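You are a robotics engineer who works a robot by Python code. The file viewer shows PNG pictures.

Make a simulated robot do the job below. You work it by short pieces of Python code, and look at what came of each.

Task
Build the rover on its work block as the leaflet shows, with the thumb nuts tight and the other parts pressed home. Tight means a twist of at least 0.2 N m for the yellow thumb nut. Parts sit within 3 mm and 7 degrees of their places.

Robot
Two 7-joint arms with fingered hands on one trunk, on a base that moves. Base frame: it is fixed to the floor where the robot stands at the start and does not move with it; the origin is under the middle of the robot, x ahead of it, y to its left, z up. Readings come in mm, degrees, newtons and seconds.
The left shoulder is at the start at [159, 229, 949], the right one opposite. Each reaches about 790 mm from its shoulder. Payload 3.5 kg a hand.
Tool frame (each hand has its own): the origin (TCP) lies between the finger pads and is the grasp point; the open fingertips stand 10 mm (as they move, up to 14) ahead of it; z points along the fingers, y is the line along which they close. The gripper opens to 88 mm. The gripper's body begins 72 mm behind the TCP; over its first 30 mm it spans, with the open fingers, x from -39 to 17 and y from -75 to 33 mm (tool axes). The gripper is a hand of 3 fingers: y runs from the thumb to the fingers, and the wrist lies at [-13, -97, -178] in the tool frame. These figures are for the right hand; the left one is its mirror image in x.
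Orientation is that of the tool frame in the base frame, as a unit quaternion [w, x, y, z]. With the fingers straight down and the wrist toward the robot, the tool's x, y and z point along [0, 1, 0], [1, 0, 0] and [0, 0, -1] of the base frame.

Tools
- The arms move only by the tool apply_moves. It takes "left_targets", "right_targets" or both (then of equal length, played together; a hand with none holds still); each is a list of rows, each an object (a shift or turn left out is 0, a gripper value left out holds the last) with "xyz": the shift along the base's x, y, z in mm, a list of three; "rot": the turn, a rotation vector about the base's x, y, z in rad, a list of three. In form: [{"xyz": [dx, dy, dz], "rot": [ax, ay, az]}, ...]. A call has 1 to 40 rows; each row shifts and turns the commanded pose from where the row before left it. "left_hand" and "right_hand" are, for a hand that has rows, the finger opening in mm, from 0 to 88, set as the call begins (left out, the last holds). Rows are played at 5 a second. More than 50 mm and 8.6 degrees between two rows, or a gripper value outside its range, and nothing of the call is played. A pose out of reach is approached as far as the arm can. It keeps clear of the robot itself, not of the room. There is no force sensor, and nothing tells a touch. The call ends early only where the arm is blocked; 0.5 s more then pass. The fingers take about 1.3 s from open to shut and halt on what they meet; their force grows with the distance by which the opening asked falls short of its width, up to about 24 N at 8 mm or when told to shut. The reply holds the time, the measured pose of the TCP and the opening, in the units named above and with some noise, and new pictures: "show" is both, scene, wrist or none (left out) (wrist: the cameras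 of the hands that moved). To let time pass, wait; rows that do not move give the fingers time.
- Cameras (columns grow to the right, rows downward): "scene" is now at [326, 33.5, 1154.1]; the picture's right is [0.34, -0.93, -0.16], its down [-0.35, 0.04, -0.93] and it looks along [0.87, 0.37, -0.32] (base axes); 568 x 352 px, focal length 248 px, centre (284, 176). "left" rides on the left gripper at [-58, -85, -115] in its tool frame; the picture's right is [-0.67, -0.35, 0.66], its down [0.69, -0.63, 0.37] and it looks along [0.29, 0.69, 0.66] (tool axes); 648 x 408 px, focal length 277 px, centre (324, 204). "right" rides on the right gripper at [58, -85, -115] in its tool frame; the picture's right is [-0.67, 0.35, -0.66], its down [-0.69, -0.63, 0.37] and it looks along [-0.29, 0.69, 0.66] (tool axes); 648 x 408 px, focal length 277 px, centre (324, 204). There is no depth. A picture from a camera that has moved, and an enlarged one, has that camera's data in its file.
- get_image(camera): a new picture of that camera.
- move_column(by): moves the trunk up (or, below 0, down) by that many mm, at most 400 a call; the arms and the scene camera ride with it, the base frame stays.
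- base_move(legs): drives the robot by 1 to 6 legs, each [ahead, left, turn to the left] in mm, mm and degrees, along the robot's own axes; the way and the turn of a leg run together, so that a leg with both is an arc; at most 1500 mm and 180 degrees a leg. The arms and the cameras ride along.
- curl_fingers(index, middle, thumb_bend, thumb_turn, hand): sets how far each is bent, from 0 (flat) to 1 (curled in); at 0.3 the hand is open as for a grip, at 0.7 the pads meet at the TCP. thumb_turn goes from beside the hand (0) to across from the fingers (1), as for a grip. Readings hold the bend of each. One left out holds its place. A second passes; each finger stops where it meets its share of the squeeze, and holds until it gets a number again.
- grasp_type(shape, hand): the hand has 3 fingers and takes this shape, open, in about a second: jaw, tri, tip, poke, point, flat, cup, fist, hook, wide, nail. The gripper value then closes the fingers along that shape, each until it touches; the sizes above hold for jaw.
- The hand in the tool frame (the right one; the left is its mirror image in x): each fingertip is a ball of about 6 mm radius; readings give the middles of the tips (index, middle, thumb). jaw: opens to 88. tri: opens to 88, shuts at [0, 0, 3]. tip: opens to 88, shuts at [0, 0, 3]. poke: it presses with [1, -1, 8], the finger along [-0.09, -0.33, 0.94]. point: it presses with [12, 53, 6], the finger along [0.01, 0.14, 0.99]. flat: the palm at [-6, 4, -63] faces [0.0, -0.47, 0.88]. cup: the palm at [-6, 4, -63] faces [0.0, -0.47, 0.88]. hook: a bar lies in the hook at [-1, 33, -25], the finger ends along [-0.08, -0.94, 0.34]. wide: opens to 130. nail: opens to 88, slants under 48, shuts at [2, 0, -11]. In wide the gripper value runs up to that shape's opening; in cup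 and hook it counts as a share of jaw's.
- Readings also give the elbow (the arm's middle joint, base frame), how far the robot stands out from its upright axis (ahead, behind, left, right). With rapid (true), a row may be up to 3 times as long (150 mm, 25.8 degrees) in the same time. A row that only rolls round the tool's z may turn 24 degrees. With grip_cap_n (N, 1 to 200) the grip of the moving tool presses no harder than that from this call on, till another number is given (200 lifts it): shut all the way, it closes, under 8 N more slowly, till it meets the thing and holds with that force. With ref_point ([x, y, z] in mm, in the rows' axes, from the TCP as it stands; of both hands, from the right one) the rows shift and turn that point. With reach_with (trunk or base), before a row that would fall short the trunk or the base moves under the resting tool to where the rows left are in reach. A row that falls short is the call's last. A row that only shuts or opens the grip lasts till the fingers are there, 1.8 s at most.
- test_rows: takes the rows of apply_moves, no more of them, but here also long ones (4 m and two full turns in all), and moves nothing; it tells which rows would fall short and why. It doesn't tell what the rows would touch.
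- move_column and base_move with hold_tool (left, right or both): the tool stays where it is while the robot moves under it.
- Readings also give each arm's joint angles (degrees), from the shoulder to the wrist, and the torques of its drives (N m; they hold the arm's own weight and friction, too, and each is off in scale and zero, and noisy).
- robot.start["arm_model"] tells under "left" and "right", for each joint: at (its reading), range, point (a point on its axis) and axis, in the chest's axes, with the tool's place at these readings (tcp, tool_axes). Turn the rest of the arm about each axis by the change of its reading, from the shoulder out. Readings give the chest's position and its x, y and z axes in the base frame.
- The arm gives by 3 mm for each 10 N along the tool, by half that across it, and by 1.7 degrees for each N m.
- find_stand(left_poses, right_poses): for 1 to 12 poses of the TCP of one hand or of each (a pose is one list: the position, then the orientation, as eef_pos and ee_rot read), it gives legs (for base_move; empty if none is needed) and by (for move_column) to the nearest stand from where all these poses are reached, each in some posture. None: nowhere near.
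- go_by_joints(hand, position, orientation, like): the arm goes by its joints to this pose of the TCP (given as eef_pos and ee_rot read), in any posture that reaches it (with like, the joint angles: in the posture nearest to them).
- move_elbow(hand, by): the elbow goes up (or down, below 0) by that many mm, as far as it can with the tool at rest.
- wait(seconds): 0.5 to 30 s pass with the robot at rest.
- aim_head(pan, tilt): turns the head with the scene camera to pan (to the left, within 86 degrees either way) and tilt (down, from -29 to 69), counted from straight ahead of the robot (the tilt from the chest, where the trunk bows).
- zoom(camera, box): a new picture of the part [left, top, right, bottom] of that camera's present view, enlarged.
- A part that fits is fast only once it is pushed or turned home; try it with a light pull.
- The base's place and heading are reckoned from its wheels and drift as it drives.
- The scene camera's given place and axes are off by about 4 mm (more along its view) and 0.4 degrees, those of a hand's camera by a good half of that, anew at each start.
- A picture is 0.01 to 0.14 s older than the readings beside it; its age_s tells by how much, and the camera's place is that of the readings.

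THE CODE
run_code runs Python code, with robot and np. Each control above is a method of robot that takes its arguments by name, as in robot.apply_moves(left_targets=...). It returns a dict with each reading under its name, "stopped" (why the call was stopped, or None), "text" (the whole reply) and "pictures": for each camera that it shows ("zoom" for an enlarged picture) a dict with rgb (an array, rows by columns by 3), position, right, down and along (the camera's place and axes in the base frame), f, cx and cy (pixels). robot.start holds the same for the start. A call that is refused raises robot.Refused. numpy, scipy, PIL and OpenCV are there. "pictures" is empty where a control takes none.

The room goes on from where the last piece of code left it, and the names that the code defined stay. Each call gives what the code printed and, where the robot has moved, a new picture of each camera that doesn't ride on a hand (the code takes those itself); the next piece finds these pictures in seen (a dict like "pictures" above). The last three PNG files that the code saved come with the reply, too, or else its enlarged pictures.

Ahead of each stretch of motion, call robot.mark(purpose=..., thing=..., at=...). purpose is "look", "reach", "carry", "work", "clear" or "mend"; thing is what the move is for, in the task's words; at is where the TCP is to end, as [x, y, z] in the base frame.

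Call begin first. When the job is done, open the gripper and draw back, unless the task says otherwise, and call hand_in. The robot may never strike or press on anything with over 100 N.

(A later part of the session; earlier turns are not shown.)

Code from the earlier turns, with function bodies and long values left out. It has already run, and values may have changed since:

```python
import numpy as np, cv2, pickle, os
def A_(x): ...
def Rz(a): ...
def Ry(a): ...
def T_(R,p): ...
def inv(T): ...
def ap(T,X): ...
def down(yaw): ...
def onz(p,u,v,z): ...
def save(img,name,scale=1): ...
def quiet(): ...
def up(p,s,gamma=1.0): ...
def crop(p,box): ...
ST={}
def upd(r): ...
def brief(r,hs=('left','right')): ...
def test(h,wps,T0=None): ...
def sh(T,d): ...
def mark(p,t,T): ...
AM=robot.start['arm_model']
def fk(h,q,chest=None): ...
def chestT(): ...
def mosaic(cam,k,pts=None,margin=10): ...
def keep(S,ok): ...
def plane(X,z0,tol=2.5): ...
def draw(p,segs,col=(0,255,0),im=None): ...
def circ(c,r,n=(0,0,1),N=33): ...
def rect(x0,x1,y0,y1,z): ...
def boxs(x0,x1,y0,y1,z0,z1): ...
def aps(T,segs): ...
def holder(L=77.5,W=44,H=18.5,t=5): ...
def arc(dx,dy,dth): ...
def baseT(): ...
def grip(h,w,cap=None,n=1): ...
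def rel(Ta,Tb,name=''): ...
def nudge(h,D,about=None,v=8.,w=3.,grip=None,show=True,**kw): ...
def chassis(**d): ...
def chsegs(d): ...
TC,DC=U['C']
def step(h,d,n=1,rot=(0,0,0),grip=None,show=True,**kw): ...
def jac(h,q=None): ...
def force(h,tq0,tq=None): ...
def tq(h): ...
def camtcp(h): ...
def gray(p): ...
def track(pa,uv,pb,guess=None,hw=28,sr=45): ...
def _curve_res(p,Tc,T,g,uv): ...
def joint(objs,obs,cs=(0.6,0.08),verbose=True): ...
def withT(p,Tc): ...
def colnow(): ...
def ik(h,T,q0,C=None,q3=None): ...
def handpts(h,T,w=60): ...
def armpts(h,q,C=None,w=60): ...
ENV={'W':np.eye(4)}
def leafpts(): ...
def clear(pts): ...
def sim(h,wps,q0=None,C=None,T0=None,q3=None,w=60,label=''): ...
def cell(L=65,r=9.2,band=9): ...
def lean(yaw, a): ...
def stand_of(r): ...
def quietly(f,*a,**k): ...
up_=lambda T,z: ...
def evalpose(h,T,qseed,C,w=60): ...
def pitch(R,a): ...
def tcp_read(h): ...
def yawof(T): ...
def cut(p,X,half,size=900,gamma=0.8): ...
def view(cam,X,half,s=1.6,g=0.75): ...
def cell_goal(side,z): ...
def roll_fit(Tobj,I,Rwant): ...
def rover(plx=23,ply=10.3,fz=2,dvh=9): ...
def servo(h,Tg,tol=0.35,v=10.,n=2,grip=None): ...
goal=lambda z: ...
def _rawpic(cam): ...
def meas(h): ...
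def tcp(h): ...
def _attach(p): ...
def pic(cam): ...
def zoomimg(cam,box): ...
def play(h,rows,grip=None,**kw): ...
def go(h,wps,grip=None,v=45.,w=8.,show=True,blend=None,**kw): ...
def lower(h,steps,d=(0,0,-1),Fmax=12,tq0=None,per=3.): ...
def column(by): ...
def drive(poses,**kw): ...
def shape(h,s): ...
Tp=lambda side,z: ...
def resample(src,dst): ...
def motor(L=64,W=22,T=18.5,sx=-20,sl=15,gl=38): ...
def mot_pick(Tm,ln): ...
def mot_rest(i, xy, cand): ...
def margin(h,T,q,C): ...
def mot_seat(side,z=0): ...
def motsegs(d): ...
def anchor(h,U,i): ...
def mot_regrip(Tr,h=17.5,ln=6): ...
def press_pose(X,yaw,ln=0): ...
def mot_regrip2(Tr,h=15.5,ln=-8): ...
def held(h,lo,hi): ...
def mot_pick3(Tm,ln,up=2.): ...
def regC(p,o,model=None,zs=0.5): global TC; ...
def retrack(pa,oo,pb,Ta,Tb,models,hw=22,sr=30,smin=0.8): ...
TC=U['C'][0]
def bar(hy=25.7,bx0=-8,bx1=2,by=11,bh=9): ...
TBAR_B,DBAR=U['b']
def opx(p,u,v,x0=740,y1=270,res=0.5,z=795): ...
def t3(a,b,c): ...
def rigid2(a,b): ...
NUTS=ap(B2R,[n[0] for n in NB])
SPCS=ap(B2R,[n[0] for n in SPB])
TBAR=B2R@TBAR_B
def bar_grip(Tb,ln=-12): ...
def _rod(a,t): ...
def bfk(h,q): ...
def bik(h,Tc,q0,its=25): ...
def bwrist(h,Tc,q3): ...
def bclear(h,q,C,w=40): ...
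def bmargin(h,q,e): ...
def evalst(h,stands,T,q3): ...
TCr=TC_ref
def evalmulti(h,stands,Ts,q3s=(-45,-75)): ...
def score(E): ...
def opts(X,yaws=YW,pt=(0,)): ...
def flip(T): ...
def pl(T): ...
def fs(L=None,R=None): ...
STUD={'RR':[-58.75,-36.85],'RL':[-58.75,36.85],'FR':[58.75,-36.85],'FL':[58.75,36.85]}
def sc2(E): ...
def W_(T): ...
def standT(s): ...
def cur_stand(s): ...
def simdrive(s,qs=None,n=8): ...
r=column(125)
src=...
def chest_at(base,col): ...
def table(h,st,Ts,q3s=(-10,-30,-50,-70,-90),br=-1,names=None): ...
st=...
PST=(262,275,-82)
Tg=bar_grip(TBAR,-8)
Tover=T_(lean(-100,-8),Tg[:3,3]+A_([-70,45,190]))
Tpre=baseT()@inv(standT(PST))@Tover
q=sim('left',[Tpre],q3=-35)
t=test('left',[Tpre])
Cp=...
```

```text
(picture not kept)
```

```python
C_before=view('scene',TC[:3,3],130)
r=drive([cur_stand(PST)]);print(r['text'][-300:])
L=mosaic('left',2);im=draw(L,aps(W_(TBAR),[rect(-12,12,-35,35,0)])+[circ(W_(X),6.75) for X in SPCS]+[circ(W_(X),13) for X in NUTS]);save(im,'a.png');save(C_before,'b.png')
```

```text
t 311.2 base [183.8, 412.0, -34.9] chest [171.5, 418.6, 1245.6] trunk [-320.0, 134.0] stopped stopped in leg 1: the robot was blocked (the scanner: something stands in the base's way); the commanded pose is now the measured one ["stopped in leg 1: the robot was blocked (the scanner: something stands in the base's way); the commanded pose is now the measured one"]
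took 6.599999999999966 stands out [487.0, 257.0, 632.0, 536.0]
6.0]
chest position: [171.5, 418.6, 1245.6]
chest axes: [[0.8183, -0.5725, -0.0508], [0.5733, 0.8194, -0.0007], [0.0421, -0.0286, 0.9987]]
head pan, tilt: [5.8, 41.6]
stopped in leg 1: the robot was blocked (the scanner: something stands in the base's way); the commanded pose is now the measured one
at 311 s; pictures: scene, a.png, b.png
```

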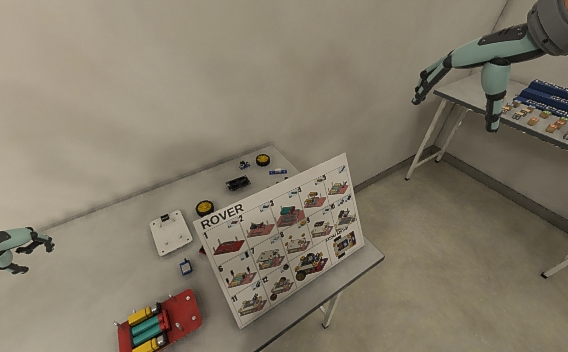

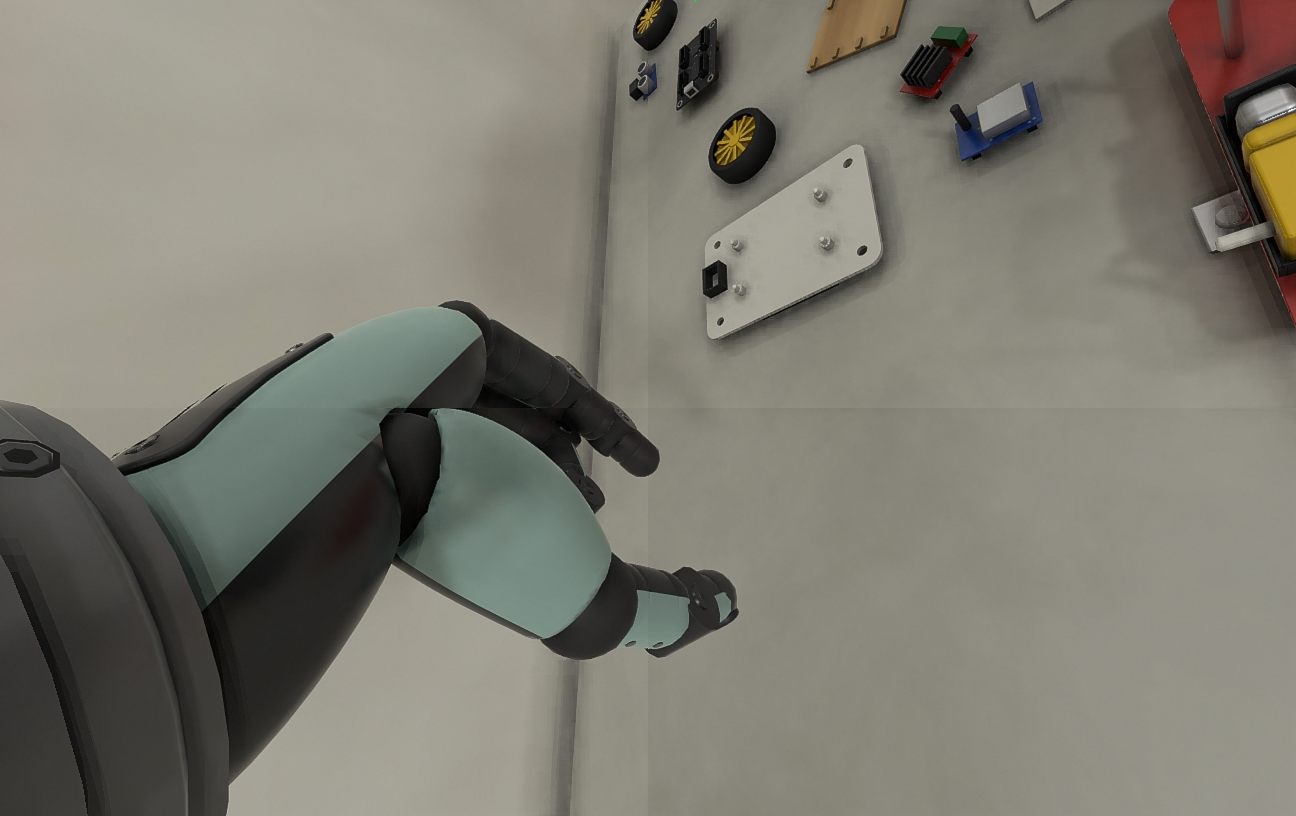

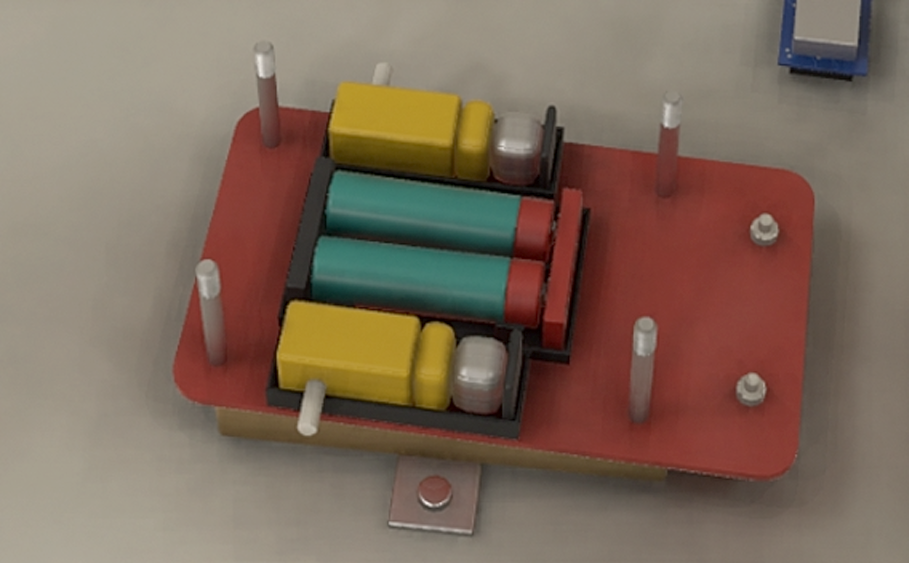

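```python
print(r['text'][:200]);print({k:v for k,v in r.items() if k not in('text','pictures') and not k.startswith('left_') and not k.startswith('right_')})
mark('look','floor ahead of the base',tcp('left'))
r=upd(robot.aim_head(pan=10,tilt=68))
S=mosaic('scene',2);S=up(S,1.3,0.7);B=baseT()
im=draw(S,[circ(ap(B,[0,0,0]),300),circ(ap(B,[0,0,0]),400),circ(ap(B,[0,0,0]),500),circ(W_(A_([493,-28,0])),20)]);save(im,'a.png')
save(up(pic('right'),1.8,0.7),'b.png')
```

```text
t: 311.2
left_eef_pos: [740.5, 693.2, 978.6]
left_ee_rot: [-0.021, 0.946, 0.318, 0.063]
left_gripper_width: 36.5
left_shape: tip
left_bend: [0.53, 0.93, 0.54, 1.0]
left_fingertips: [[0.1, 23.8, 3.5], 
{'stopped': "stopped in leg 1: the robot was blocked (the scanner: something stands in the base's way); the commanded pose is now the measured one", 't': 311.2, 'trunk travel left (down, up)': [-320.0, 134.0], 'robot x, y, heading': [183.8, 412.0, -34.9], 'stands out': [487.0, 257.0, 632.0, 536.0], 'chest position': [171.5, 418.6, 1245.6], 'chest axes': [[0.8183, -0.5725, -0.0508], [0.5733, 0.8194, -0.0007], [0.0421, -0.0286, 0.9987]], 'head pan, tilt': [5.8, 41.6], 'stopped in leg 1': "the robot was blocked (the scanner: something stands in the base's way); the commanded pose is now the measured one"}
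at 313 s; pictures: scene, a.png, b.png
```

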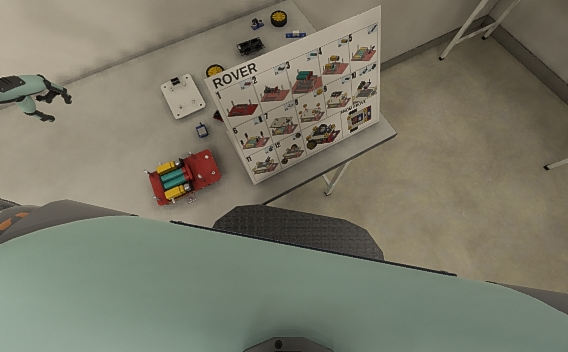

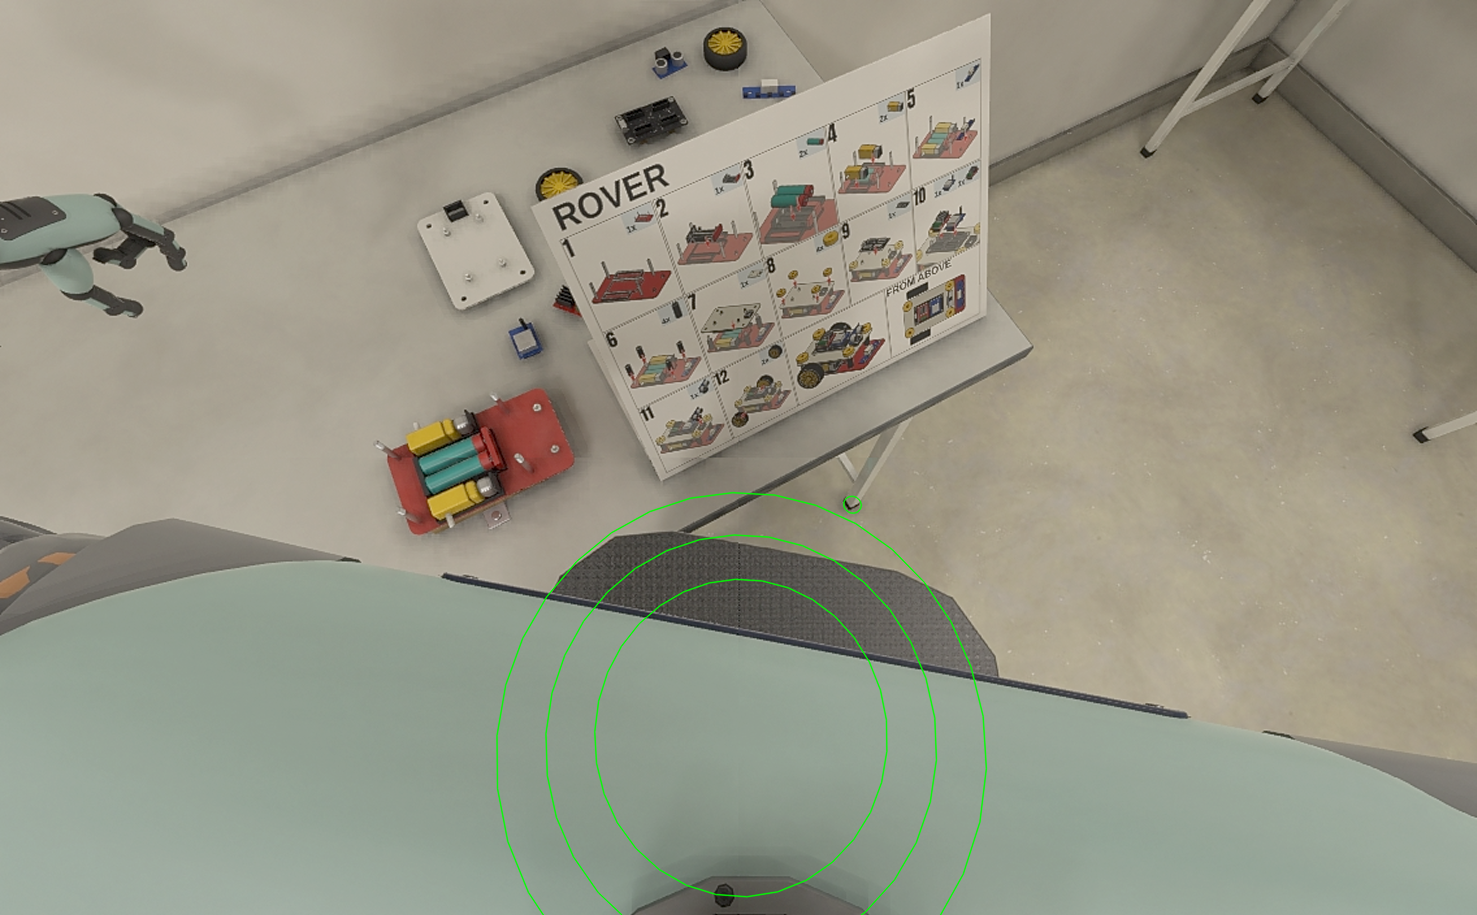

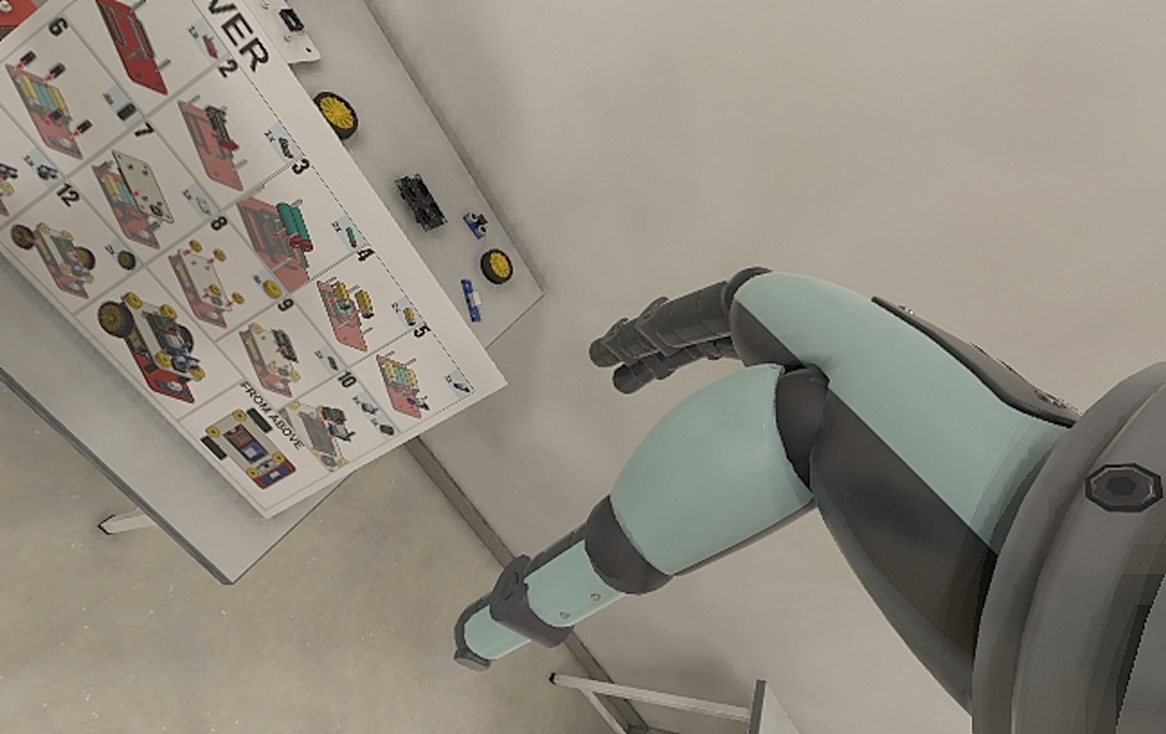

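```python
def Rfwd(yaw=0): return Rz(yaw)@pitch(down(0),-80)
print(Rfwd()[:,2])
for z in (1100,1250,1400,1550,1700,1800):
    for x in (900,1000):
        print(x,z,end=' ');fs(L=[T_(Rfwd(),[x,650,z])],R=[T_(Rfwd(),[x,200,z])])
quiet()
```

```text
[ 0.98  0.   -0.17]
900 1100 legs: [[150.0, 0.0, 0.0]] | by: -200.0 -> ref [305. 322.] -36 gap 113 col 80.0
1000 1100 legs: [[75.0, 75.0, 0.0], [0.0, 0.0, 30.0]] | by: -200.0 -> ref [289. 426.] -6 gap 122 col 80.0
900 1250 legs: [[75.0, 0.0, 0.0], [0.0, 0.0, 15.0]] | by: -200.0 -> ref [244. 366.] -21 gap 170 col 80.0
1000 1250 legs: [[75.0, 75.0, 0.0], [0.0, 0.0, 30.0]] | by: -200.0 -> ref [289. 426.] -6 gap 122 col 80.0
900 1400 legs: [[0.0, 75.0, 0.0], [0.0, 0.0, 30.0]] | by: -100.0 -> ref [229. 471.] -6 gap 180 col 180.0
1000 1400 legs: [[75.0, 150.0, 0.0], [0.0, 0.0, 30.0]] | by: -200.0 -> ref [334. 487.] -6 gap 74 col 80.0
900 1550 legs: [[0.0, 0.0, 30.0]] | by: 100.0 -> ref [184. 411.] -6 gap 228 col 380.0
1000 1550 legs: None | by: None -> ref [184. 411.] -36 gap 228 col 280.0
900 1700 legs: None | by: None -> ref [184. 411.] -36 gap 228 col 280.0
1000 1700 legs: None | by: None -> ref [184. 411.] -36 gap 228 col 280.0
900 1800 legs: None | by: None -> ref [184. 411.] -36 gap 228 col 280.0
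1000 1800 legs: None | by: None -> ref [184. 411.] -36 gap 228 col 280.0
at 313 s; pictures: scene, q.png
```

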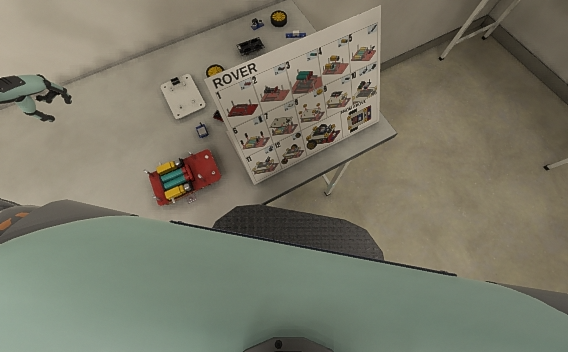

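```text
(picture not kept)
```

```python
for z in (1500,1650):
  for x in (1000,1060,1120):
    for y in (250,450):
        print(x,y,z,end=' ');fs(L=[T_(Rfwd(-20),[x,y,z]),T_(Rfwd(-20),[x-250,y,z+330])])
t=robot.test_rows(left_targets=[{'xyz':[0,0,30]}]);print(t.keys())
quiet()
```

```text
1000 250 1500 legs: [[75.0, -150.0, 0.0], [0.0, 0.0, -30.0]] | by: 100.0 -> ref [155. 245.] -66 gap 266 col 380.0
1000 450 1500 legs: [[-75.0, 75.0, 0.0], [0.0, 0.0, -30.0]] | by: 100.0 -> ref [168. 515.] -66 gap 238 col 380.0
1060 250 1500 legs: [[0.0, 0.0, -60.0]] | by: 100.0 -> ref [184. 411.] -96 gap 228 col 380.0
1060 450 1500 legs: [[-75.0, 75.0, 0.0], [0.0, 0.0, -60.0]] | by: 100.0 -> ref [168. 515.] -96 gap 238 col 380.0
1120 250 1500 legs: [[75.0, -75.0, 0.0], [0.0, 0.0, -60.0]] | by: 100.0 -> ref [200. 306.] -96 gap 218 col 380.0
1120 450 1500 legs: [[-75.0, 75.0, 0.0], [0.0, 0.0, -60.0]] | by: 100.0 -> ref [168. 515.] -96 gap 238 col 380.0
1000 250 1650 legs: None | by: None -> ref [184. 411.] -36 gap 228 col 280.0
1000 450 1650 legs: None | by: None -> ref [184. 411.] -36 gap 228 col 280.0
1060 250 1650 legs: None | by: None -> ref [184. 411.] -36 gap 228 col 280.0
1060 450 1650 legs: None | by: None -> ref [184. 411.] -36 gap 228 col 280.0
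1120 250 1650 legs: None | by: None -> ref [184. 411.] -36 gap 228 col 280.0
1120 450 1650 legs: None | by: None -> ref [184. 411.] -36 gap 228 col 280.0
dict_keys(['stopped', 'text', 'every row is in reach', 'left fingertips at the last pose, as now bent (base frame)', 'pictures'])
at 313 s; pictures: scene, q.png
```

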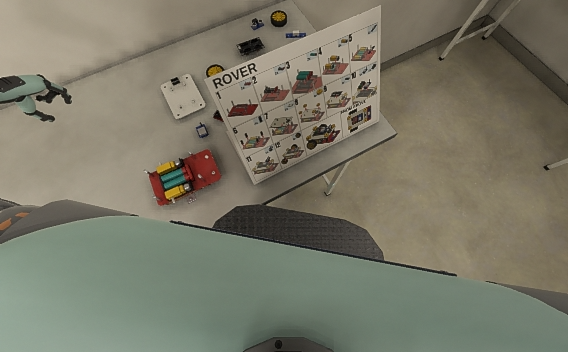

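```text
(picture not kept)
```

```python
for z in (1500,1400):
  for x in (1150,1180,1210,1250):
    for y in (300,420):
        print(x,y,z,end=' ');fs(L=[T_(Rfwd(-20),[x,y,z]),T_(Rfwd(-20),[x-250,y,z+330])])
quiet()
```

```text
1150 300 1500 legs: [[0.0, 0.0, -60.0]] | by: 100.0 -> ref [184. 411.] -96 gap 228 col 380.0
1150 420 1500 legs: None | by: None -> ref [184. 411.] -36 gap 228 col 280.0
1180 300 1500 legs: None | by: None -> ref [184. 411.] -36 gap 228 col 280.0
1180 420 1500 legs: None | by: None -> ref [184. 411.] -36 gap 228 col 280.0
1210 300 1500 legs: None | by: None -> ref [184. 411.] -36 gap 228 col 280.0
1210 420 1500 legs: None | by: None -> ref [184. 411.] -36 gap 228 col 280.0
1250 300 1500 legs: None | by: None -> ref [184. 411.] -36 gap 228 col 280.0
1250 420 1500 legs: None | by: None -> ref [184. 411.] -36 gap 228 col 280.0
1150 300 1400 legs: [[0.0, 0.0, -60.0]] | by: 100.0 -> ref [184. 411.] -96 gap 228 col 380.0
1150 420 1400 legs: None | by: None -> ref [184. 411.] -36 gap 228 col 280.0
1180 300 1400 legs: [[900.0, -225.0, 0.0], [0.0, 0.0, 30.0]] | by: 100.0 -> ref [ 775. -305.] -6 gap -321 col 380.0
1180 420 1400 legs: None | by: None -> ref [184. 411.] -36 gap 228 col 280.0
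1210 300 1400 legs: [[900.0, -225.0, 0.0], [0.0, 0.0, 30.0]] | by: 100.0 -> ref [ 775. -305.] -6 gap -321 col 380.0
1210 420 1400 legs: None | by: None -> ref [184. 411.] -36 gap 228 col 280.0
1250 300 1400 legs: [[900.0, -225.0, 0.0], [0.0, 0.0, 30.0]] | by: 100.0 -> ref [ 775. -305.] -6 gap -321 col 380.0
1250 420 1400 legs: None | by: None -> ref [184. 411.] -36 gap 228 col 280.0
at 313 s; pictures: scene, q.png
```

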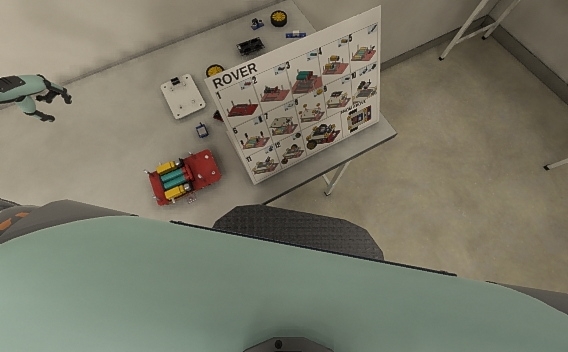

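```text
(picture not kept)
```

```python
def tab2(h,st,Ts,names,q3s=(10,-10,-30,-50,-70,-90,-110,-130),br=1):
    C=np.tile(chest_at(st[:3],st[3]),(len(Ts),1,1));Tc=np.linalg.inv(C)@A_(Ts);rows=[[] for T in Ts];rg=A_(AM[h]['range'])
    for q3 in q3s:
        cand=bwrist(h,Tc,q3)
        for i in range(len(Ts)):
            c=[q[i] for q,e in cand if e[i]<1 and q[i,5]*br>0]
            if not c: rows[i].append('     --        ');continue
            q=c[0];dl,dw,X=bclear(h,q[None],C[:1]);mg=np.minimum(q-rg[:,0],rg[:,1]-q)
            rows[i].append('L%3d m%3d(%d)%4d'%(dl[0],mg.min(),mg.argmin()+1,q[5]))
    print(np.round(st),q3s)
    for i,T in enumerate(Ts): print('%-9s'%names[i],'|'.join(rows[i]))
def gx(y,g): return 436-0.0575*y-g
Ts=[];nm=[]
for k,X in (('s0',SPCS[0]),('s3',SPCS[3]),('n0',NUTS[0])):
    for y in (-100,-60): Ts.append(T_(down(y),X));nm.append(k+' %d'%y)
for k in ('RR','FR'):
    for y in (-150,-100): Ts.append(T_(down(y),ap(TCr,STUD[k]+[35])));nm.append(k+' %d'%y)
for st in ((gx(170,235),170,-55,280),(gx(200,235),200,-70,280),(gx(120,235),120,-50,300)): tab2('left',st,Ts,nm)
def bar_grip(Tb,ln=-8,pt=0):
    R_=pitch(lean(yawof(Tb)+90,ln),pt);return T_(R_,ap(Tb,[-3.2,0,7.5])-R_@A_([0.3,-0.8,3]))
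Ts=[bar_grip(TBAR,l,p) for l,p in ((-8,0),(-10,10),(-15,10))];nm=['-8,0','-10,10','-15,10']
for st in ((gx(170,228),170,-90,280),(gx(170,228),170,-90,230),(gx(230,228),230,-95,230),(gx(120,228),120,-85,250)): tab2('left',st,Ts,nm)
quiet()
```

```text
[191. 170. -55. 280.] (10, -10, -30, -50, -70, -90, -110, -130)
s0 -100   L-39 m 40(5)  83|L -2 m 66(5)  66|L 40 m 69(4)  52|L 70 m 69(2)  44|L 89 m 65(2)  39|L101 m 57(3)  37|L110 m 37(3)  37|L116 m 17(3)  40
s0 -60    L-31 m 23(5)  60|L -1 m  6(7)  40|L 37 m -5(7)  24|L 59 m 12(7)  14|L 70 m 21(5)   7|L 77 m  2(5)   6|L 80 m 37(3)  10|L 83 m 17(3)  17
s3 -100   L-49 m 23(5)  86|L-33 m 47(5)  74|L  4 m 53(4)  62|L 37 m 53(4)  52|L 64 m 53(4)  45|L 84 m 53(4)  41|L 99 m 37(3)  40|L103 m 17(3)  42
s3 -60    L-43 m  5(5)  69|L-54 m 11(7)  55|L -2 m -3(7)  42|L 44 m  0(7)  30|L 67 m 14(7)  21|L 80 m 32(7)  12|L 86 m  3(5)   6|L 90 m 17(3)   9
n0 -100   L-42 m 37(5)  80|L-20 m 63(5)  60|L 23 m 63(4)  44|L 53 m 62(4)  34|L 70 m 62(4)  29|L 80 m 57(3)  26|L 86 m 37(3)  27|L 91 m 17(3)  32
n0 -60    L-41 m 15(5)  61|L-33 m -2(7)  40|L  8 m 11(7)  26|L 30 m  9(5)  18|L 41 m-13(5)  15|L 45 m  5(5)  16|L 48 m 23(5)  19|L 51 m 17(3)  25
RR -150   L183 m-11(1)  76|L183 m-11(1)  61|L183 m -2(1)  57|L173 m 10(1)  56|L166 m 26(1)  57|L159 m 43(1)  58|L153 m 37(3)  59|L143 m 17(3)  62
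RR -100   L175 m-14(1)  68|L  6 m-102(1) 149|L175 m -7(1)  67|L175 m  4(1)  72|L175 m 17(1)  77|L170 m 32(1)  82|L155 m 37(3)  87|L133 m 17(3)  94
FR -150   L 66 m-11(1)  61|L 66 m-11(1)  41|L 66 m  3(1)  39|L 66 m 20(1)  39|L 66 m 34(4)  39|L 66 m 34(4)  39|L 66 m 34(4)  40|L 66 m 17(3)  40
FR -100   L 59 m-17(1)  42|L 59 m-17(1)  41|L 59 m -6(1)  49|L 59 m  9(1)  54|L 59 m 26(1)  57|L 59 m 35(4)  60|L 59 m 35(4)  62|L 59 m 17(3)  66
[190. 200. -70. 280.] (10, -10, -30, -50, -70, -90, -110, -130)
s0 -100   L 12 m 44(1)  61|L 69 m 44(1)  44|L 98 m 51(1)  36|L112 m 56(2)  34|L118 m 53(2)  34|L122 m 53(2)  36|L124 m 37(3)  39|L126 m 17(3)  43
s0 -60    L  6 m  3(7)  37|L 61 m 15(7)  15|L 79 m-11(5)   7|L 83 m 30(5)  11|L 86 m 43(5)  15|L 87 m 47(4)  19|L 89 m 37(3)  23|L 90 m 17(3)  28
s3 -100   L-29 m 46(5)  74|L 17 m 63(4)  58|L 53 m 63(4)  46|L 80 m 63(4)  39|L100 m 64(4)  35|L114 m 57(3)  34|L120 m 37(3)  35|L123 m 17(3)  39
s3 -60    L-46 m 10(7)  56|L 16 m -5(7)  39|L 66 m 13(7)  26|L 83 m 28(5)  17|L 91 m 12(5)  12|L 95 m-14(5)   9|L 96 m 17(5)  11|L 96 m 17(3)  17
n0 -100   L-13 m 41(1)  57|L 49 m 41(1)  36|L 77 m 49(1)  26|L 87 m 57(4)  24|L 93 m 54(2)  25|L 96 m 53(2)  28|L 99 m 37(3)  31|L101 m 17(3)  37
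n0 -60    L-34 m -1(7)  41|L 25 m 11(5)  21|L 45 m -7(5)  17|L 50 m 16(5)  19|L 53 m 27(5)  23|L 55 m 35(5)  27|L 56 m 37(3)  31|L 57 m 17(3)  36
RR -150   L183 m-18(1)  76|L-30 m-109(1) 128|L173 m-11(1)  57|L158 m  0(1)  58|L144 m 12(1)  61|L129 m 27(1)  65|L113 m 37(3)  69|L 94 m 17(3)  76
RR -100   L175 m-19(1)  72|L175 m-19(1)  68|L175 m-14(1)  71|L175 m -4(1)  78|L158 m  6(1)  85|L133 m 19(1)  93|L106 m 32(1) 102|L 74 m 17(3) 114
FR -150   L 66 m-19(1)  59|L-20 m-79(1) 106|L 66 m -9(1)  39|L 66 m  5(1)  41|L 66 m 22(1)  44|L 66 m 34(4)  46|L 66 m 35(4)  49|L 60 m 17(3)  52
FR -100   L 59 m-23(1)  47|L 59 m-23(1)  43|L 59 m-15(1)  53|L 59 m -1(1)  62|L 59 m 13(1)  69|L 59 m 29(1)  75|L 59 m 37(3)  82|L 59 m 17(3)  91
[194. 120. -50. 300.] (10, -10, -30, -50, -70, -90, -110, -130)
s0 -100   L-47 m 37(5)  87|L -9 m 63(5)  71|L 28 m 63(4)  58|L 59 m 64(4)  50|L 79 m 64(4)  44|L 92 m 57(3)  42|L104 m 37(3)  42|L110 m 17(3)  45
s0 -60    L-41 m 26(5)  60|L-17 m 20(7)  41|L 23 m  7(7)  25|L 48 m -2(7)  13|L 62 m -3(7)   4|L 72 m 57(3)   3|L 77 m 37(3)  11|L 80 m 17(3)  20
s3 -100   L-40 m 22(5)  87|L-28 m 45(5)  75|L  2 m 48(4)  65|L 34 m 48(4)  56|L 62 m 49(4)  49|L 81 m 49(4)  44|L 93 m 37(3)  43|L 98 m 17(3)  46
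s3 -60    L-47 m  7(5)  67|L-42 m 20(7)  53|L -5 m  5(7)  40|L 36 m -6(7)  28|L 60 m  2(7)  18|L 74 m 19(7)   9|L 82 m  0(5)   3|L 87 m 17(3)  11
n0 -100   L-35 m 35(5)  83|L-32 m 61(5)  64|L 11 m 68(4)  50|L 40 m 68(4)  40|L 59 m 67(4)  34|L 72 m 57(3)  31|L 80 m 37(3)  32|L 85 m 17(3)  36
n0 -60    L-33 m 20(5)  60|L-42 m 11(7)  40|L -4 m -5(7)  24|L 18 m 22(7)  14|L 33 m-12(5)   9|L 39 m 19(5)  12|L 44 m 37(3)  17|L 47 m 17(3)  26
RR -150   L183 m  0(1)  88|L 34 m-89(1) 103|L181 m  6(1)  66|L171 m 17(1)  64|L162 m 31(1)  64|L155 m 46(1)  64|L145 m 37(3)  65|L132 m 17(3)  68
RR -100   L175 m -3(1)  80|L 44 m-108(1) 142|L175 m  1(1)  73|L175 m 11(1)  76|L175 m 23(1)  80|L175 m 36(1)  85|L156 m 37(3)  90|L134 m 17(3)  97
FR -150   L 60 m-58(1)  56|L 66 m -1(1)  53|L 66 m  9(1)  47|L 66 m 25(1)  45|L 66 m 42(1)  45|L 66 m 43(4)  45|L 66 m 37(3)  45|L 66 m 17(3)  45
FR -100   L 59 m -9(1)  53|L 59 m -9(1)  45|L 59 m  0(1)  50|L 59 m 14(1)  54|L 59 m 30(1)  57|L 59 m 45(4)  60|L 59 m 37(3)  64|L 59 m 17(3)  68
[198. 170. -90. 280.] (10, -10, -30, -50, -70, -90, -110, -130)
-8,0      L 24 m 30(4)  73|L 39 m 30(4)  68|L 51 m 30(4)  65|L 60 m 30(4)  65|L 65 m 31(4)  66|L 67 m 31(4)  69|L 66 m 31(4)  73|L 62 m 17(3)  78
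-10,10    L 35 m 44(1)  59|L 62 m 44(1)  50|L 81 m 46(4)  45|L 93 m 47(4)  44|L100 m 47(4)  45|L103 m 47(4)  48|L103 m 37(3)  52|L 99 m 17(3)  57
-15,10    L 39 m 39(1)  50|L 71 m 39(1)  40|L 92 m 44(1)  35|L104 m 52(1)  35|L109 m 54(4)  37|L112 m 54(4)  41|L113 m 37(3)  46|L110 m 17(3)  52
[198. 170. -90. 230.] (10, -10, -30, -50, -70, -90, -110, -130)
-8,0      L 21 m 36(1)  65|L 46 m 36(1)  60|L 58 m 41(1)  59|L 65 m 48(4)  61|L 68 m 48(4)  63|L 69 m 48(4)  67|L 68 m 37(3)  71|L 66 m 17(3)  76
-10,10    L 38 m 31(1)  53|L 66 m 31(1)  44|L 79 m 38(1)  42|L 85 m 48(1)  43|L 88 m 50(2)  45|L 90 m 49(2)  48|L 90 m 37(3)  51|L 90 m 17(3)  55
-15,10    L 80 m-60(1)  67|L 76 m 26(1)  34|L 88 m 34(1)  34|L 93 m 46(1)  37|L 95 m 48(2)  39|L 96 m 48(2)  42|L 97 m 37(3)  45|L 97 m 17(3)  50
[195. 230. -95. 230.] (10, -10, -30, -50, -70, -90, -110, -130)
-8,0      L 14 m 40(1)  66|L 36 m 40(1)  61|L 50 m 41(4)  60|L 56 m 42(4)  61|L 59 m 42(4)  64|L 60 m 42(4)  68|L 59 m 37(3)  72|L 54 m 17(3)  77
-10,10    L 31 m 35(1)  55|L 58 m 35(1)  46|L 71 m 40(1)  44|L 77 m 50(1)  45|L 80 m 52(2)  46|L 82 m 52(2)  49|L 82 m 37(3)  52|L 82 m 17(3)  57
-15,10    L 66 m-65(1)  68|L 68 m 29(1)  36|L 81 m 36(1)  35|L 86 m 47(1)  37|L 89 m 50(2)  39|L 90 m 49(2)  42|L 90 m 37(3)  46|L 90 m 17(3)  50
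[201. 120. -85. 250.] (10, -10, -30, -50, -70, -90, -110, -130)
-8,0      L 19 m 42(1)  69|L 46 m 42(1)  63|L 63 m 45(4)  60|L 72 m 45(4)  61|L 76 m 46(4)  63|L 78 m 46(4)  66|L 78 m 37(3)  70|L 75 m 17(3)  76
-10,10    L 34 m 37(1)  57|L 69 m 37(1)  47|L 85 m 42(1)  43|L 93 m 52(1)  43|L 97 m 53(2)  44|L100 m 53(2)  46|L101 m 37(3)  50|L101 m 17(3)  54
-15,10    L 39 m 32(1)  47|L 78 m 32(1)  37|L 93 m 38(1)  34|L101 m 49(1)  35|L104 m 52(2)  38|L106 m 51(2)  41|L108 m 37(3)  45|L107 m 17(3)  49
at 313 s; pictures: q.png
```

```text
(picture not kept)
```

```python
src='''
def simdrive(ss,qs=None,n=6):
    """clearances of both arms along the arcs to the stands ss (current frame)"""
    if np.ndim(ss)==1: ss=[ss]
    B0=baseT();Cr=inv(B0)@chestT();Bs=[B0]
    for s in ss:
        B=Bs[-1];d=ap(inv(B),[s[0],s[1],0]);a,b,t=arc(d[0],d[1],s[2]-yawof(B))
        for f in np.arange(1,n+1)/n:
            t_=np.radians(t*f);V=np.eye(2) if abs(t_)<1e-6 else np.array([[np.sin(t_),-(1-np.cos(t_))],[1-np.cos(t_),np.sin(t_)]])/t_
            Bs.append(B@T_(Rz(t*f),np.r_[V@[a*f,b*f],0]))
    for h in ('left','right'):
        q=A_(ST[h+'_joint angles']) if not qs or h not in qs else qs[h]
        out=A_([np.r_[clear(armpts(h,q,B@Cr)[0]),fk(h,q,B@Cr)[0][:3,3]] for B in Bs])
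        print(h,'leaf/wall/table',out[:,:3].min(0).round(0),'tcp path',out[::3,3:5].round(0).tolist(),'z',out[0,5].round(0))
    Br=[inv(ENV['W'])@B for B in Bs];print('gaps',[round(436-0.0575*B[1,3]-B[0,3]) for B in Br]);return Bs[-1]@Cr
'''
open('lib16.py','a').write(src);exec(src)
PST=(192,190,-88);legs=[cur_stand((168,300,-60)),cur_stand(PST)]
Cp=simdrive(legs)
Tg=bar_grip(TBAR,-10,10)
for q3 in (None,-70): sim('left',[W_(up_(Tg,70)),W_(Tg)],None,Cp,q3=q3)
print(W_(Tg)[:3,3]);quiet()
```

```text
left leaf/wall/table [ 54. 237. 229.] tcp path [[737.0, 695.0], [783.0, 520.0], [791.0, 339.0], [802.0, 135.0], [764.0, -66.0]] z 981.0
right leaf/wall/table [305. 624. 542.] tcp path [[424.0, 10.0], [336.0, -86.0], [230.0, -163.0], [136.0, -217.0], [32.0, -246.0]] z 1293.0
gaps [228, 229, 231, 234, 238, 244, 251, 244, 239, 235, 233, 232, 233]
 q [-14.  92. -41.  59. -19.  44.  57.] err 0 margin 25(j2) leaf/wall/table [ 85. 118. 100.] elbow [ 738.  210. 1235.]
 q [ -5.  77. -41.  44. -32.  48.  57.] err 0 margin 42(j4) leaf/wall/table [ 74. 118.  30.] elbow [ 726.  200. 1158.]
 q [  5.  96. -70.  60.   0.  44.  46.] err 0 margin 27(j2) leaf/wall/table [ 85. 118. 100.] elbow [ 739.  185. 1249.]
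 q [  7.  82. -70.  44.  -5.  47.  45.] err 0 margin 42(j4) leaf/wall/table [ 87. 118.  30.] elbow [ 731.  175. 1175.]
[928.7   38.25 789.55]
at 313 s; pictures: q.png
```

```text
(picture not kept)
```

```python
mark('reach','sensor bar',W_(Tg))
r=drive(legs)
r=upd(robot.aim_head(pan=78,tilt=45))
S=mosaic('scene',3,[W_(TBAR)[:3,3],W_(A_([1005,200,780])),W_(A_([700,500,780]))]);L=mosaic('left',2)
segs=aps(W_(TBAR),[rect(-12,12,-35,35,0)])+[circ(W_(X),6.75) for X in SPCS]+[circ(W_(X),13) for X in NUTS]+aps(TC,chsegs(DC))+[W_(A_([[466,367,782],[621,375,1046]]))]
save(draw(up(S,1,0.8),segs),'a.png');save(draw(L,segs),'b.png')
```

```text
t 316.2 base [192.4, 191.4, -87.8] chest [193.7, 205.1, 1245.5] trunk [-320.0, 134.0] stopped None []
took 3.599999999999966 stands out [488.0, 259.0, 631.0, 536.0]
Traceback (most recent call last):
  File "code146", line 5, in <module>
    segs=aps(W_(TBAR),[rect(-12,12,-35,35,0)])+[circ(W_(X),6.75) for X in SPCS]+[circ(W_(X),13) for X in NUTS]+aps(TC,chsegs(DC))+[W_(A_([[466,367,782],[621,375,1046]]))]
                                                                                                                                   ~~^^^^^^^^^^^^^^^^^^^^^^^^^^^^^^^^^^^^
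ValueError: matmul: Input operand 1 has a mismatch in its core dimension 0, with gufunc signature (n?,k),(k,m?)->(n?,m?) (size 2 is different from 4)
at 318 s; pictures: scene, 846_zoom.png, 847_zoom.png, 848_zoom.png
```

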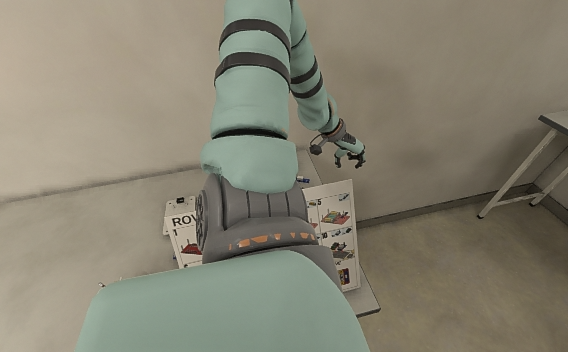

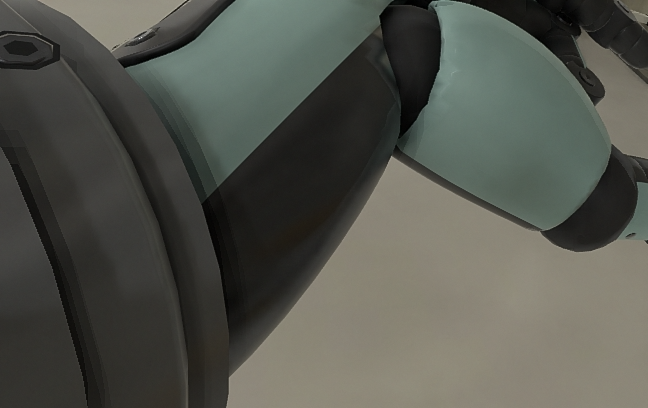

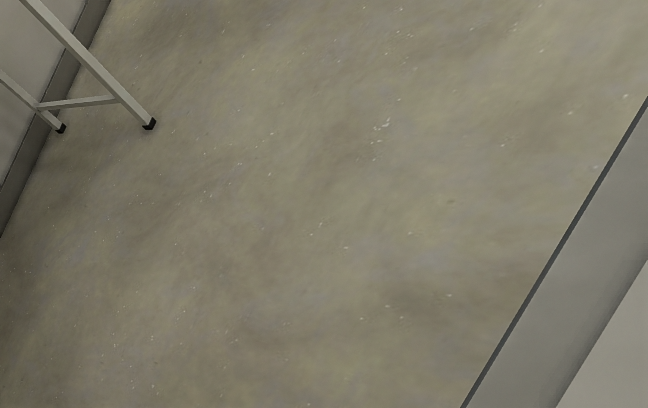

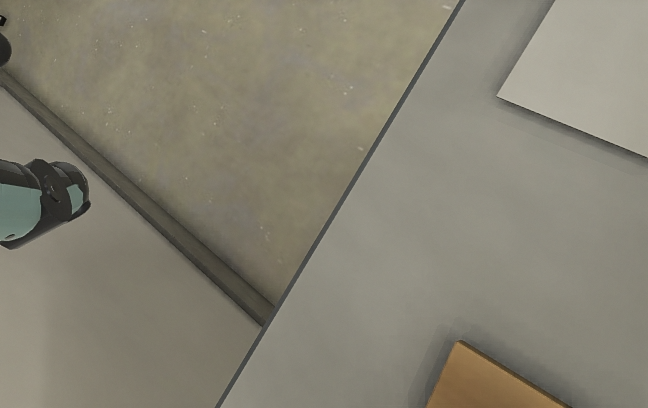

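```python
def W_(T): return ENV['W']@T if np.shape(T)==(4,4) else ap(ENV['W'],T)
open('lib16.py','a').write("\ndef W_(T): return ENV['W']@T if np.shape(T)==(4,4) else ap(ENV['W'],T)\n")
def farsegs(): return aps(W_(TBAR),[rect(-12,12,-35,35,0)]+boxs(DBAR['bx0'],DBAR['bx1'],-DBAR['by'],DBAR['by'],0,DBAR['bh']))+[circ(W_(X),6.75) for X in SPCS]+[circ(W_(X),13) for X in NUTS]+[W_(A_([[466,367,782],[621,375,1046],[645,-56,1046],[490,-64,782]]))]
p=view('scene',W_(TBAR)[:3,3],260);save(draw(p,farsegs()),'a.png')
test('left',[W_(up_(Tg,55))]);sim('left',[W_(up_(Tg,55))])
```

```text
every row is in reach
left fingertips at the last pose, as now bent (base frame): [[920.0, 16.0, 839.0], [926.0, 34.0, 886.0], [936.0, 61.0, 847.0]]
 q [-15.  90. -41.  57. -17.  44.  55.] err 0 margin 23(j2) leaf/wall/table [ 73. 118.  85.] elbow [ 737.  203. 1223.]
at 318 s; pictures: scene, a.png
```

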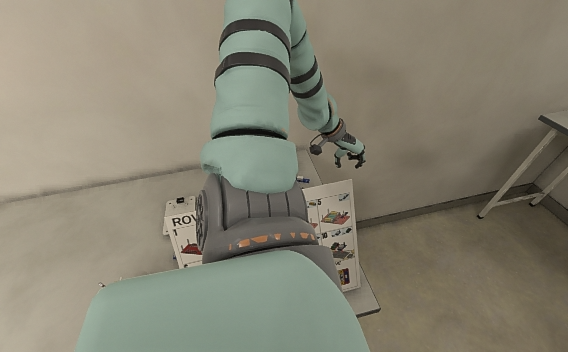

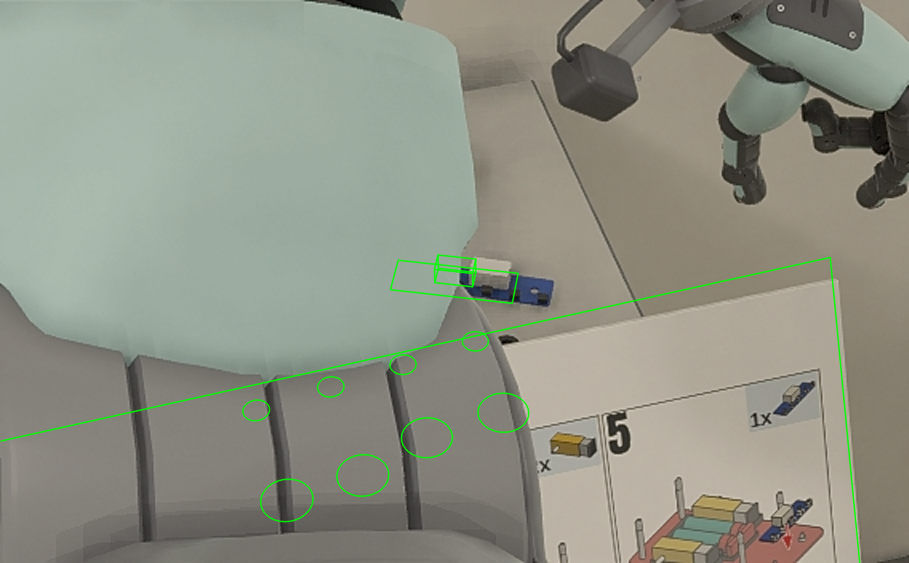

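```python
X=onz(p,492,266,790.8);X0=ap(W_(TBAR),[-3.2,0,10.8]);print(X,X0)
ENV['W']=sh(ENV['W'],np.r_[(X-X0)[:2],0])
Tb=W_(TBAR);Tg=bar_grip(Tb,-10,10);mark('reach','sensor bar',Tg)
go('left',[sh(Tg,[-40,-20,110]),up_(Tg,35)]);print(clear(armpts('left',A_(ST['left_joint angles']))[0]))
b1=view('left',Tb[:3,3],55);save(draw(b1,farsegs()),'a.png');save(b1,'b.png');save(draw(up(pic('left'),2,0.8),farsegs()),'c.png')
```

```text
[923.49  19.18 790.8 ] [929.9   39.2  790.13]
left at [922.5  18.8 824.8] e [0.7 1.6 0.6] [-0.2 -0.   0.2] w 36.6 q [-14.  84. -33.  55. -31.  43.  63.] elb [ 733.  200. 1198.] t 319.9
(np.float64(108.3507952602541), np.float64(117.6200353782317), np.float64(67.83153420555232))
at 320 s; pictures: scene, a.png, b.png, c.png
```

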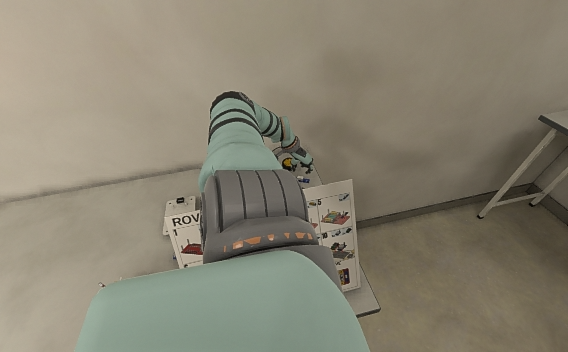

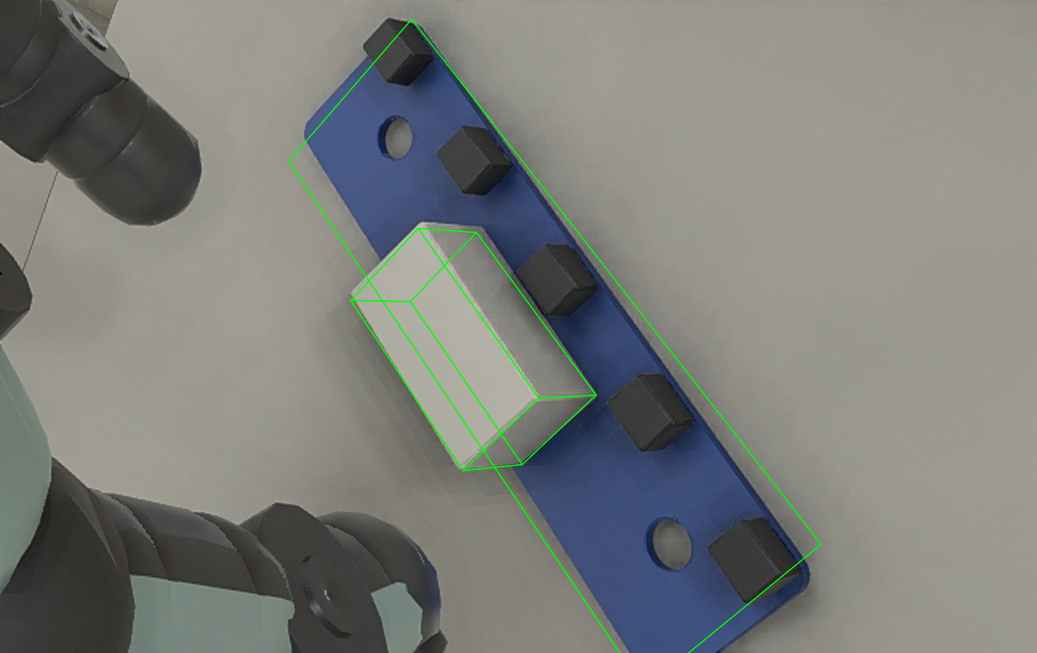

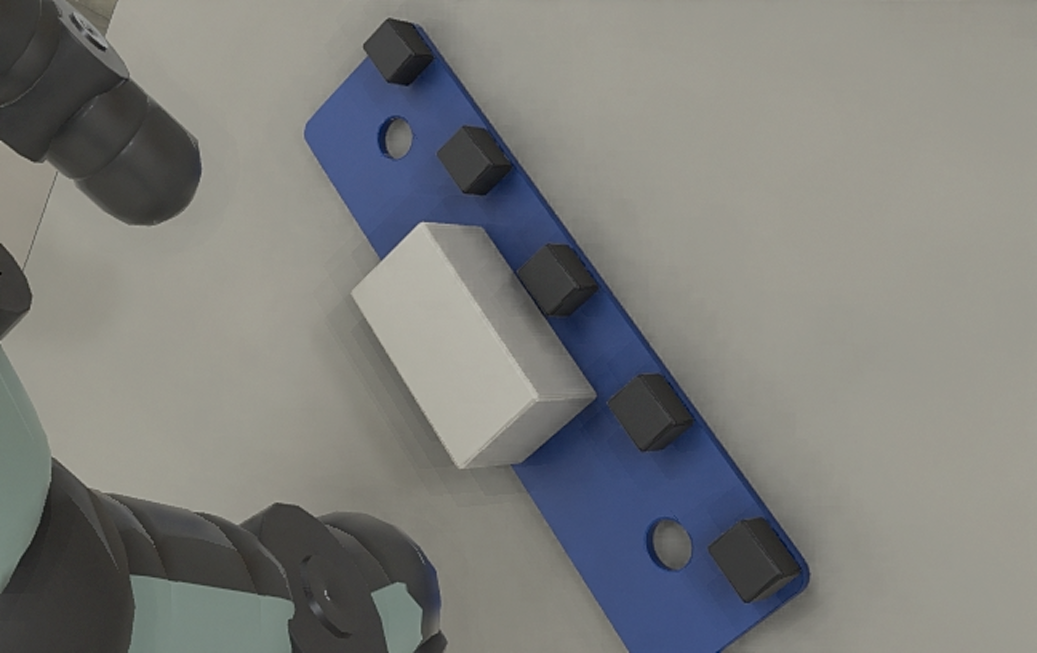

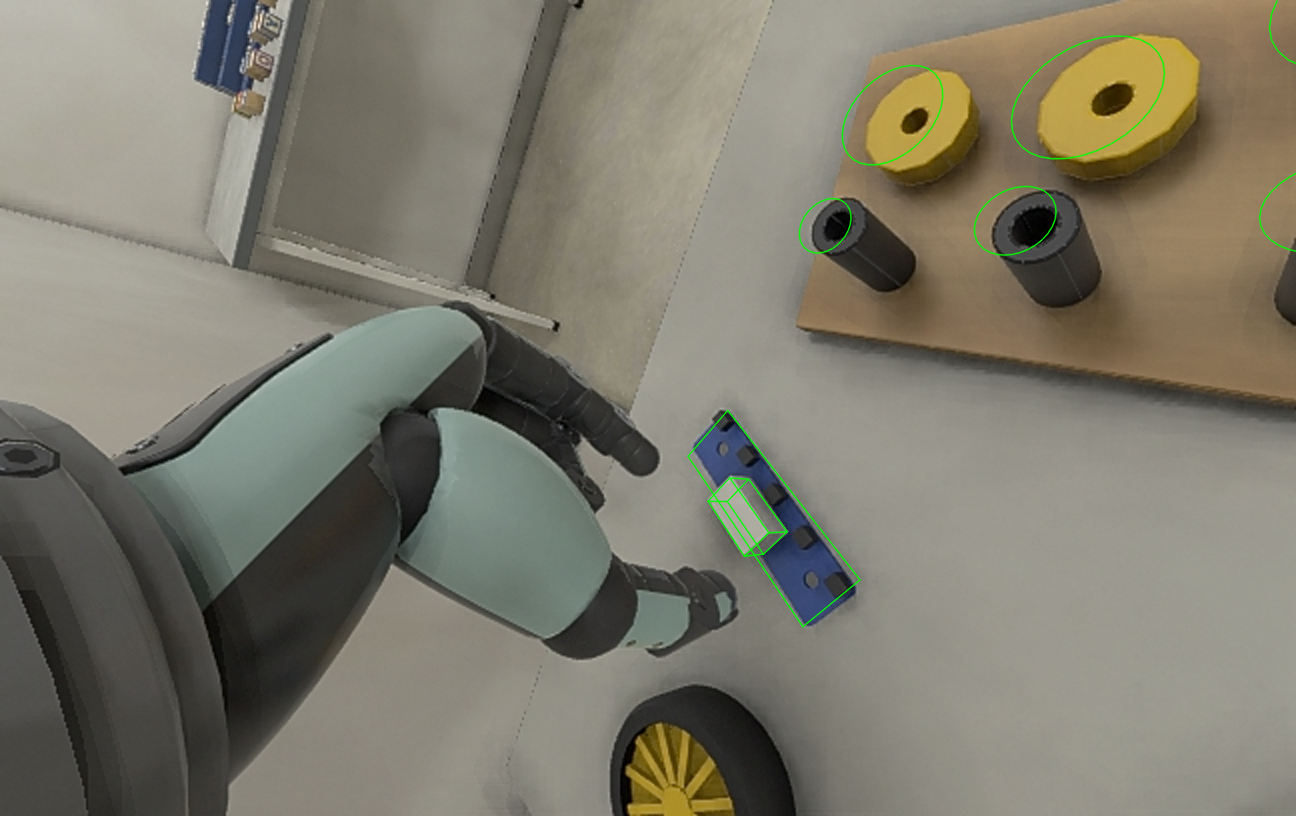

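```python
ob1={'wfL':(422,223),'wrL':(351.5,294),'wrR':(459,467.5),'wfR':(538,400),'wfRb':(596,396),'wfLb':(483,227),'wrRb':(522,464),'hL':(395,137),'hR':(669,544)}
U=joint({'B':dict(m=bar,T=Tb,dims=DBAR,dsig=0.5,prior=[9,9,1,.3,.3,9])},[(b1,{'B':ob1})],cs=(.3,.05))
Tb1,DB1=U['B'];rel(Tb,Tb1)
VT=[mosaic('left',4,[W_(X) for X in list(SPCS)+list(NUTS)],margin=40)]
q=crop(VT[0],[1550,0,2592,800]);save(up(q,1.2,0.6),'a.png')
```

```text
B [920.04  20.61 779.54] [ -0.04  -0.05 156.97] sd [0.61 0.53 0.95 0.27 0.29 0.27] {'hy': 26.33, 'bx0': -9.11, 'bx1': 2.62, 'by': 10.96, 'bh': 11.13}
 rms 0.1 [('l0.wrRb', 0.18), ('l0.wrR', 0.14), ('l0.wfRb', 0.14)] cam dev [0.01]
 offset [ 0.53 -0.12  0.21] rot [-0.04 -0.05 -2.19]
at 320 s; pictures: a.png
```

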